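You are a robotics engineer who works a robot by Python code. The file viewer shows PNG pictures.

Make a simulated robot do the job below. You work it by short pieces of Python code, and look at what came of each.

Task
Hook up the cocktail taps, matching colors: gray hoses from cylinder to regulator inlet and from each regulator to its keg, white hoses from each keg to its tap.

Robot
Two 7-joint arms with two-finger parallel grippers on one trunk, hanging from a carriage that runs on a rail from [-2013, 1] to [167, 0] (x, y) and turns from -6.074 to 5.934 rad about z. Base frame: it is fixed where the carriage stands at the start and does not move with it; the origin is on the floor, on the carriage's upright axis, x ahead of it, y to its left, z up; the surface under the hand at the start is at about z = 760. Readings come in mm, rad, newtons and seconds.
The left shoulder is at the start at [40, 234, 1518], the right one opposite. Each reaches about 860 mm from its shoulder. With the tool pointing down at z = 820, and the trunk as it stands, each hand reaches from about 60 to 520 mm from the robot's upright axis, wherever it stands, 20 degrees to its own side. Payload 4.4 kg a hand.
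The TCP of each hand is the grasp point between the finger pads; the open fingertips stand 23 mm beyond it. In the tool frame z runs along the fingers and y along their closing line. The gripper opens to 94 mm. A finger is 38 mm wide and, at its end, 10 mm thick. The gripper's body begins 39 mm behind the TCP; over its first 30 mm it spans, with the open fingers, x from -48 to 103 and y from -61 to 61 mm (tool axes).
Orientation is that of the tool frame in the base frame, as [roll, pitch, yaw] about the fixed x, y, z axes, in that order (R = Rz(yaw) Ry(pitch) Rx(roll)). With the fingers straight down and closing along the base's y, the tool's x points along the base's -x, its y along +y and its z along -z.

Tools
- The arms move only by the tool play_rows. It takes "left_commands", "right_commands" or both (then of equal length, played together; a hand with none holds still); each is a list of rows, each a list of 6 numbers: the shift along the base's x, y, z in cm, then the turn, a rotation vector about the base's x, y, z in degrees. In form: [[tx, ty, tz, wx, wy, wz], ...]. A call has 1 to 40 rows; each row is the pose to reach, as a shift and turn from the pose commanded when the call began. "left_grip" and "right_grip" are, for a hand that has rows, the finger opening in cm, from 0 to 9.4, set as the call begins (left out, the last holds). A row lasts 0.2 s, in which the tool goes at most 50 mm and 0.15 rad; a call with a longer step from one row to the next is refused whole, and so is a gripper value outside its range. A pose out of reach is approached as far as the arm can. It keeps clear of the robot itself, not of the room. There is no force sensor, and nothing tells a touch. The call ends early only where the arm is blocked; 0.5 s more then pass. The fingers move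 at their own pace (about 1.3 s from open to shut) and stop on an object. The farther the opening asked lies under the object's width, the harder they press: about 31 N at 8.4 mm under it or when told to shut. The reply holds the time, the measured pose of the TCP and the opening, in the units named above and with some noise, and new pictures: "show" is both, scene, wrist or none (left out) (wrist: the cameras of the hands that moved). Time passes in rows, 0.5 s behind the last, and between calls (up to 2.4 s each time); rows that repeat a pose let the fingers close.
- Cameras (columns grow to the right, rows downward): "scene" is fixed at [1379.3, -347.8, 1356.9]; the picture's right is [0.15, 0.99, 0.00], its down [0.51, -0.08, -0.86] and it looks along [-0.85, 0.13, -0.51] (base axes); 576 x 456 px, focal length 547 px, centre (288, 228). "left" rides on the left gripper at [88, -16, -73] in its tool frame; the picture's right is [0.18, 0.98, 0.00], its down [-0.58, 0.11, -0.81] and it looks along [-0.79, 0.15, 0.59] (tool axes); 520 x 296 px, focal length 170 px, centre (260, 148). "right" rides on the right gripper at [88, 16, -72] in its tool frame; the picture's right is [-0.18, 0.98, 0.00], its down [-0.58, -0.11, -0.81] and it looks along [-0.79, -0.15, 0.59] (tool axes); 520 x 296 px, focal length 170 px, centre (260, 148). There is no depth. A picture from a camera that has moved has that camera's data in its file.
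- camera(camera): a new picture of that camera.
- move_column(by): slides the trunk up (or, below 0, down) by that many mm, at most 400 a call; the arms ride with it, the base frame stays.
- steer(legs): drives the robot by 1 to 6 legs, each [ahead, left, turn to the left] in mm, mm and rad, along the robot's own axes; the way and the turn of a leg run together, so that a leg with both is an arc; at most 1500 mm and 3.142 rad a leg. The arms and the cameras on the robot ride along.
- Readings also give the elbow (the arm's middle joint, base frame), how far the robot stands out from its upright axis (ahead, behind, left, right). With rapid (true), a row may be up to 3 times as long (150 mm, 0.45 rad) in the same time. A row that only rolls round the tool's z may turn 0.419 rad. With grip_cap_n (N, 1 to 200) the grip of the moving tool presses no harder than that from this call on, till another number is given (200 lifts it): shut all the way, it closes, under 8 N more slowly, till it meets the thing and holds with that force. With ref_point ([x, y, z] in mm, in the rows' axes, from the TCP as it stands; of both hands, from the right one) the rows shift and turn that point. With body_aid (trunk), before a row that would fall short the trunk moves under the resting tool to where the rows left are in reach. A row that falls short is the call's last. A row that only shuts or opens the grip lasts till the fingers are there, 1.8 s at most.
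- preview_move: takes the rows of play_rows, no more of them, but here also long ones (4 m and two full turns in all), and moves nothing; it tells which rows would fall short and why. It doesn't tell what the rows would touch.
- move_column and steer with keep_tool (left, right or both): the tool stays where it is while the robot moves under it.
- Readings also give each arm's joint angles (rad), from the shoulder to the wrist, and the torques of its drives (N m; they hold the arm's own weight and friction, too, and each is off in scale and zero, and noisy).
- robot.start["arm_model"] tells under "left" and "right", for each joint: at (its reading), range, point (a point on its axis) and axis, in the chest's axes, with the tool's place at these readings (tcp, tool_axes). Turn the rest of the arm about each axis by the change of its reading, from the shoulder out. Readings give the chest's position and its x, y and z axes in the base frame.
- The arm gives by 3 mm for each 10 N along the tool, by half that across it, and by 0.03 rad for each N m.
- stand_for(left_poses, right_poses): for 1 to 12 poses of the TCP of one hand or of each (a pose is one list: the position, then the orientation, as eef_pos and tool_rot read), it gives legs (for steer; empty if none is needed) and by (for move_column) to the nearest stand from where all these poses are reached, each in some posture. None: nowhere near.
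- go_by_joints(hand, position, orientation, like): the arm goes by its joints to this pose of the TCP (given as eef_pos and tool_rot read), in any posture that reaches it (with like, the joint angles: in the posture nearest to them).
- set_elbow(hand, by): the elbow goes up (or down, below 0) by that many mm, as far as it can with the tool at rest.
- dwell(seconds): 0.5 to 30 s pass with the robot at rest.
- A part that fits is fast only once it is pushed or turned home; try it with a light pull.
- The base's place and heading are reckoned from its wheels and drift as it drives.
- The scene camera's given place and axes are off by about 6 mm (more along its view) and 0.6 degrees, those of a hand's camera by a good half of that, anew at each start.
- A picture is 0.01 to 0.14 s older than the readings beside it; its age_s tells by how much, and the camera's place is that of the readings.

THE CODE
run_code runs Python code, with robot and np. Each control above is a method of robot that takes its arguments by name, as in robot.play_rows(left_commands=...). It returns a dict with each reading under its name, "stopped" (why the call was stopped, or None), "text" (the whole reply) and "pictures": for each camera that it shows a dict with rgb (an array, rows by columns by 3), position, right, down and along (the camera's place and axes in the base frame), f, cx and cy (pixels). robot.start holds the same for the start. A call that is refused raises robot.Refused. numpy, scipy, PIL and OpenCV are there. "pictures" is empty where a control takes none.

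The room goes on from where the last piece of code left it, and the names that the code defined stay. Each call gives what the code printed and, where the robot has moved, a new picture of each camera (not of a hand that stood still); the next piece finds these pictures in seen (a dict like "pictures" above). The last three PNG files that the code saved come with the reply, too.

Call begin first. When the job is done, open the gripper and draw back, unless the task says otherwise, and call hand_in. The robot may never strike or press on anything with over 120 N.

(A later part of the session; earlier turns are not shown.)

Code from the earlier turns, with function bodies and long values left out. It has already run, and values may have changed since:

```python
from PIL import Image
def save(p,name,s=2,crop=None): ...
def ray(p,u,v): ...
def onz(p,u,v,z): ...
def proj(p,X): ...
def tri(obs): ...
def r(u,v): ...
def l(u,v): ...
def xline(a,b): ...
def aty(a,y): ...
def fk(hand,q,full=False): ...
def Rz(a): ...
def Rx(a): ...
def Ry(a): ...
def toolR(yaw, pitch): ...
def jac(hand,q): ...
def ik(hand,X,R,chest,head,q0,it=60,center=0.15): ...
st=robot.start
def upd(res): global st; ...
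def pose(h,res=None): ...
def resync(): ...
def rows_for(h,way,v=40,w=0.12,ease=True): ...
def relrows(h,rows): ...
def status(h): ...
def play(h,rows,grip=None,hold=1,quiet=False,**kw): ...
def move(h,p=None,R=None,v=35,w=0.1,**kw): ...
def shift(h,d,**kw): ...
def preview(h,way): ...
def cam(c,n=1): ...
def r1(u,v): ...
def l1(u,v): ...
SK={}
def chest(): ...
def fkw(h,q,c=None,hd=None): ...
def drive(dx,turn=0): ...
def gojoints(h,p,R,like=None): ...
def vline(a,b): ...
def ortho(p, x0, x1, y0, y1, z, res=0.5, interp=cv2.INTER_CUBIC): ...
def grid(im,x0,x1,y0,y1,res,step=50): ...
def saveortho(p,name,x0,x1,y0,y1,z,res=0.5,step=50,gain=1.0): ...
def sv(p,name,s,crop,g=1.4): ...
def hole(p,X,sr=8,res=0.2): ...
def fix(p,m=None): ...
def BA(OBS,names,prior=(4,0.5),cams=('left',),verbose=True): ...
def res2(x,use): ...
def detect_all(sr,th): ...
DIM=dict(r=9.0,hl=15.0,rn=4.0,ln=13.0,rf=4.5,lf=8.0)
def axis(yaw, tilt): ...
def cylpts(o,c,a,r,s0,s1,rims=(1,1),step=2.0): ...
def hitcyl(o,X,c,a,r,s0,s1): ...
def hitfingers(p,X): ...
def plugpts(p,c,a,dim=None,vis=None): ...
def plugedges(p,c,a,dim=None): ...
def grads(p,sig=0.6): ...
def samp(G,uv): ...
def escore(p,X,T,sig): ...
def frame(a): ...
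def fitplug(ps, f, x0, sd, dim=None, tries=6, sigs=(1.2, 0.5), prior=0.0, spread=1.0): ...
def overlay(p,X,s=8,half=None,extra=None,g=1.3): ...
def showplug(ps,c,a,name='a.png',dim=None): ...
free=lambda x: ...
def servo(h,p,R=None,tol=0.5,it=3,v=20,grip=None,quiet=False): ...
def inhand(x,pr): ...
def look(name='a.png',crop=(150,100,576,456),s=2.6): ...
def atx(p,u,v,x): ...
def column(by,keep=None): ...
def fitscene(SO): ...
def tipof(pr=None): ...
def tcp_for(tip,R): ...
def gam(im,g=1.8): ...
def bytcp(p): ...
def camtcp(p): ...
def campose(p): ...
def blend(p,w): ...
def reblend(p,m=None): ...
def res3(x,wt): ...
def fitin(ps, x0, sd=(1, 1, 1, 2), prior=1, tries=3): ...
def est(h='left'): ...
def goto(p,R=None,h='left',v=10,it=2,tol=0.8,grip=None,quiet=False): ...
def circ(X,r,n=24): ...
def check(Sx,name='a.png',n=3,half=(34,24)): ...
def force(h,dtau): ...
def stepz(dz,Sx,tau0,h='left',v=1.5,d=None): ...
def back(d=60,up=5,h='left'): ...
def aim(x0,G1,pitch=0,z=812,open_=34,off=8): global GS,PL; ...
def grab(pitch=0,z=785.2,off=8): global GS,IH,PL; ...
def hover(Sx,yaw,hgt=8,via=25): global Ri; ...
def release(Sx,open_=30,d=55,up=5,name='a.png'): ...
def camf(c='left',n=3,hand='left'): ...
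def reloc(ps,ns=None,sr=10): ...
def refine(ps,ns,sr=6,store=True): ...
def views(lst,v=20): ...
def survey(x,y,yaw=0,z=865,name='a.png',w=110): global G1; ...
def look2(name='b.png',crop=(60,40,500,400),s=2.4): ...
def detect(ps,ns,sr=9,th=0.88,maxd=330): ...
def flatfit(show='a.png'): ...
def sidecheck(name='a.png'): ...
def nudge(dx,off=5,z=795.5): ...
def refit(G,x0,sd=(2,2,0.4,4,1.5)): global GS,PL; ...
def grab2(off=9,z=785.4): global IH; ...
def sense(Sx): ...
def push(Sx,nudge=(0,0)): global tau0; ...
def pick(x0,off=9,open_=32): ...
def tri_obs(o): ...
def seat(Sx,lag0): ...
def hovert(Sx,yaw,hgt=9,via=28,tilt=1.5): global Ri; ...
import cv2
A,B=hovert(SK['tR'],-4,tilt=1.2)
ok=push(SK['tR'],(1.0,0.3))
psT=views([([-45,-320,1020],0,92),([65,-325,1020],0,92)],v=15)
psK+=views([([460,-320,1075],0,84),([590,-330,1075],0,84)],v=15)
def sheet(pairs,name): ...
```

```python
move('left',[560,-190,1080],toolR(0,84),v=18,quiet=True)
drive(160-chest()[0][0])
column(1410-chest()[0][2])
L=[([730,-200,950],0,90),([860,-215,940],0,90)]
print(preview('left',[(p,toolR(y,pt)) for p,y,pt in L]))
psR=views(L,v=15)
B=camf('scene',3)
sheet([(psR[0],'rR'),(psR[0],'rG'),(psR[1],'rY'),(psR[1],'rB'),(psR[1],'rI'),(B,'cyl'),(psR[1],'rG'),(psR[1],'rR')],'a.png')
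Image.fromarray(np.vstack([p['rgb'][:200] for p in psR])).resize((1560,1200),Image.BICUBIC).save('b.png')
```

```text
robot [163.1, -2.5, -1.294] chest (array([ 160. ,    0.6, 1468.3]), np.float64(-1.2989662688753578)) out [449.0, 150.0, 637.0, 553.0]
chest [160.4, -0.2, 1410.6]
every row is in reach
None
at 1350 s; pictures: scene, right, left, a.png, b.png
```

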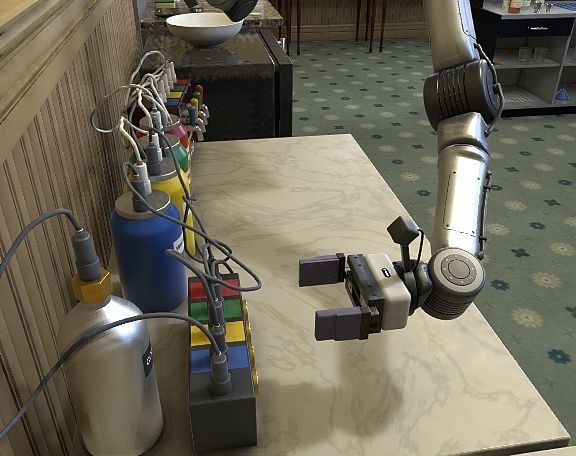

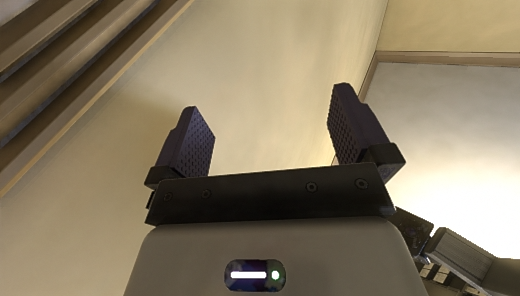

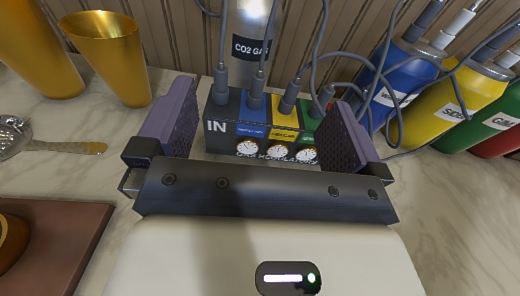

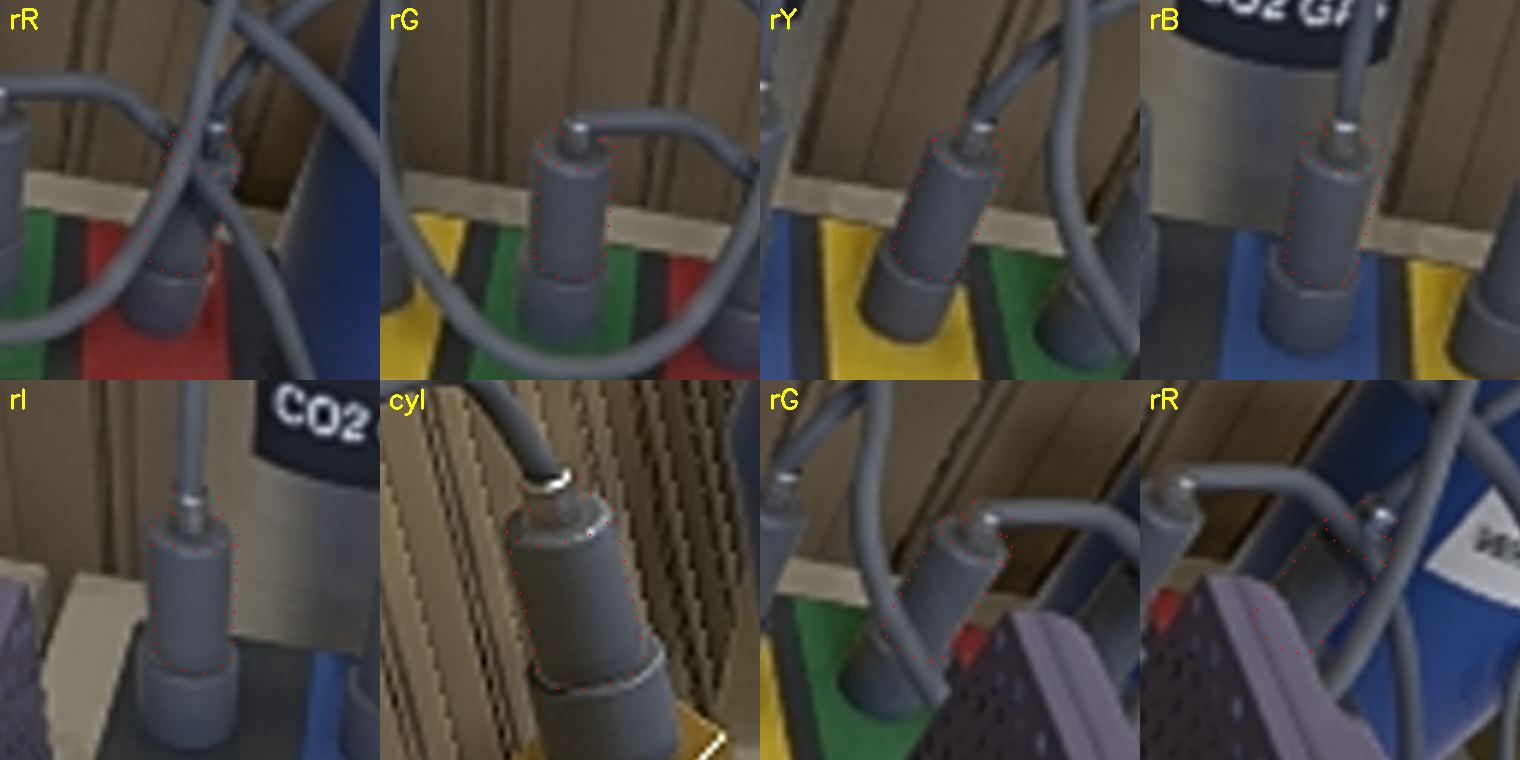

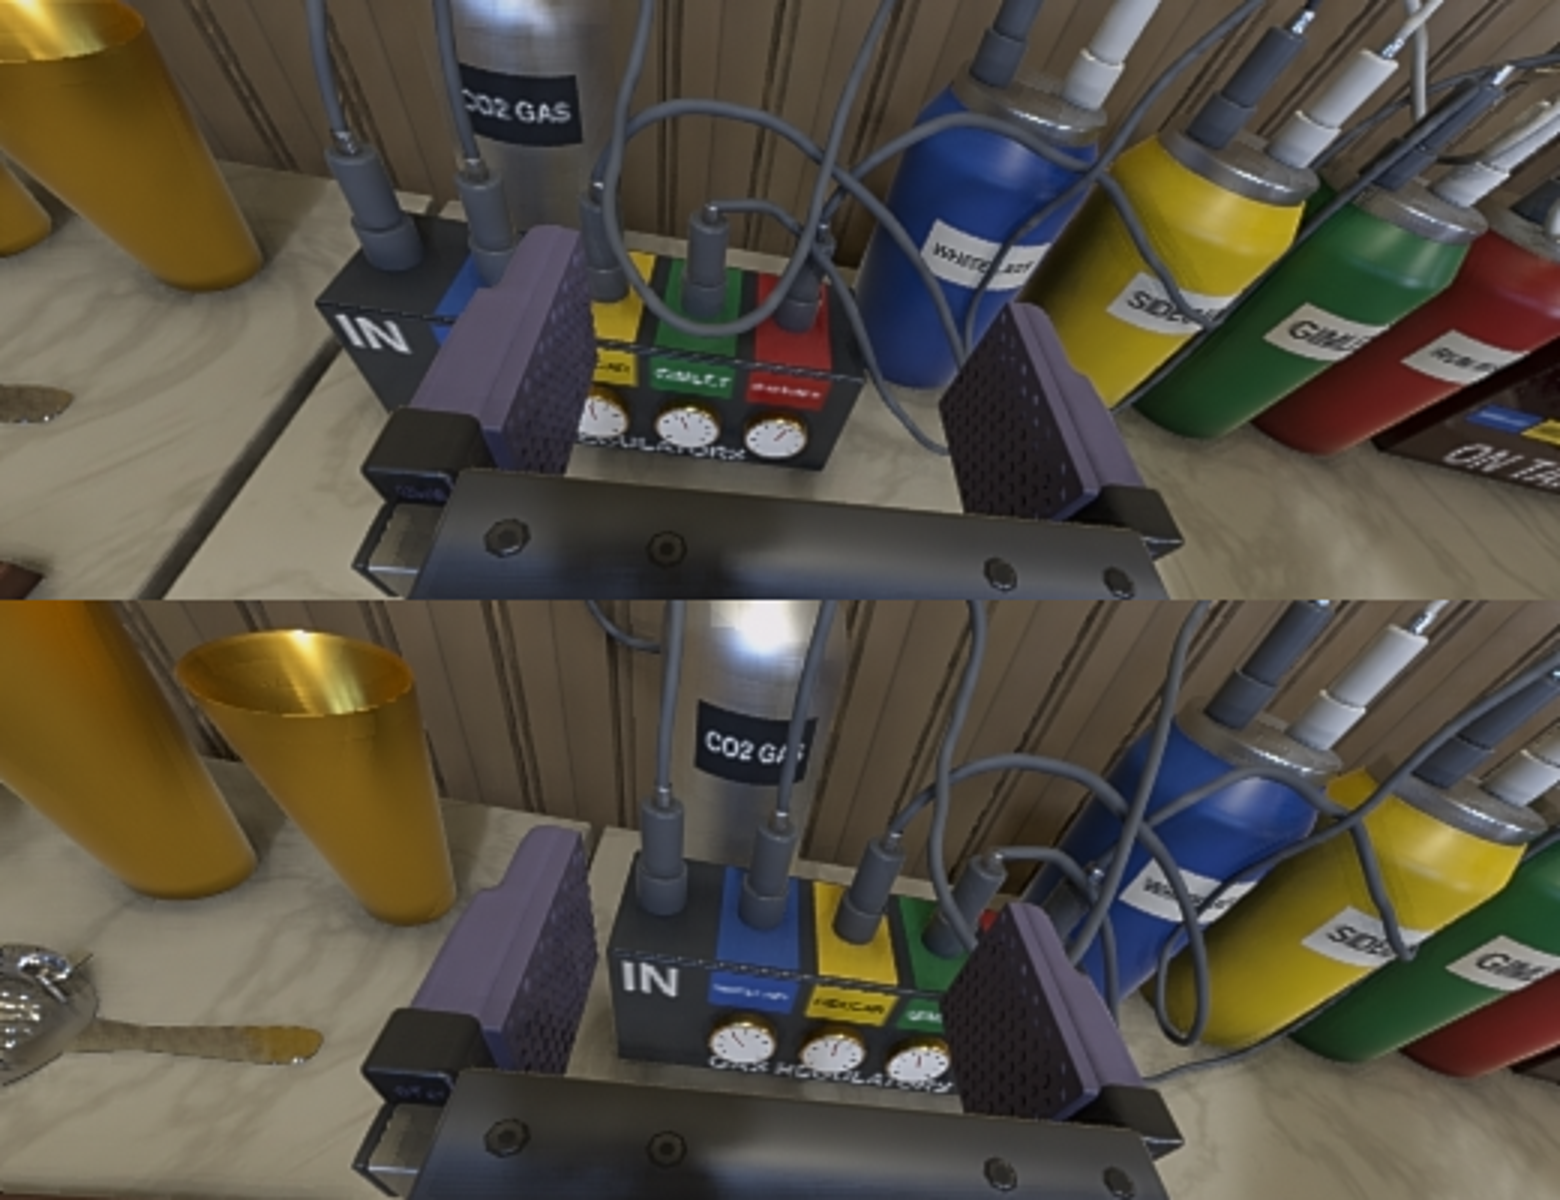

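```python
move('left',[760,-140,1040],toolR(0,75),v=18,quiet=True)
move('left',[680,-150,1100],toolR(0,68),v=18,quiet=True)
column(1520-chest()[0][2])
upd(robot.dwell(seconds=5))
print(est()[0],st['left_grip_width'],st['right_grip_width'],st['right_eef_pos'] if 'right_eef_pos' in st else '')
look2()
```

```text
chest [160.1, 0.2, 1519.3]
[ 678.52 -148.15 1206.8 ] 93.6 94.0 [150.6, -410.6, 1387.1]
at 1361 s; pictures: scene, right, left, b.png
```

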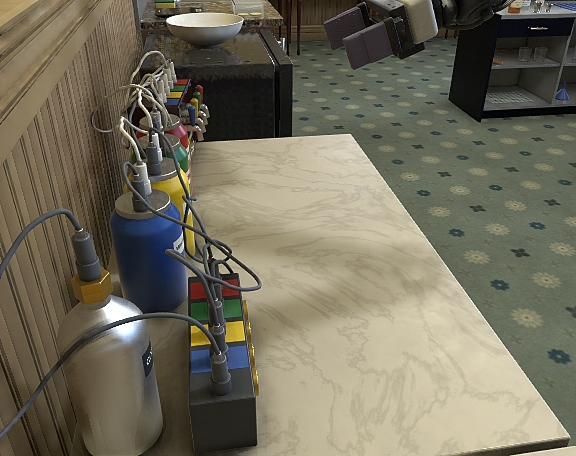

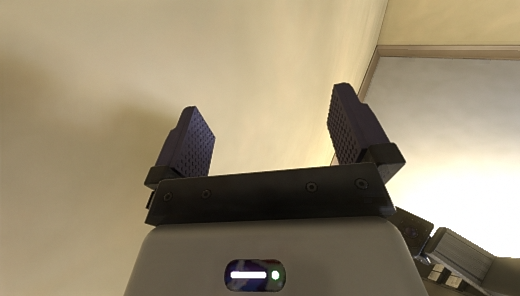

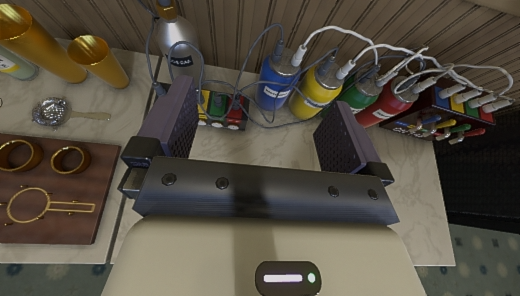

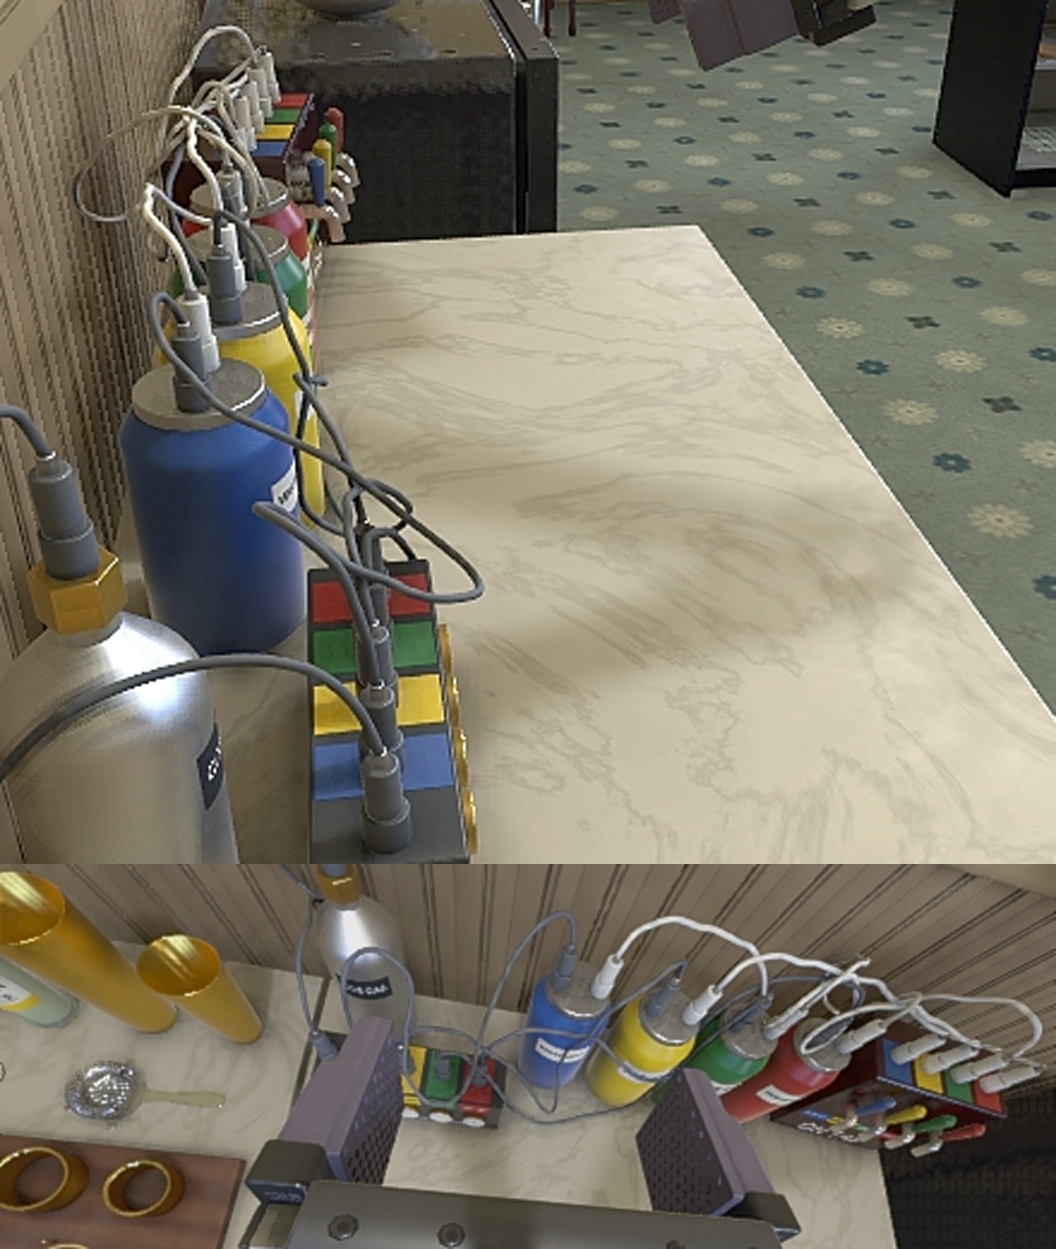

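Request:
hand_in()

```text
Handed in.
```

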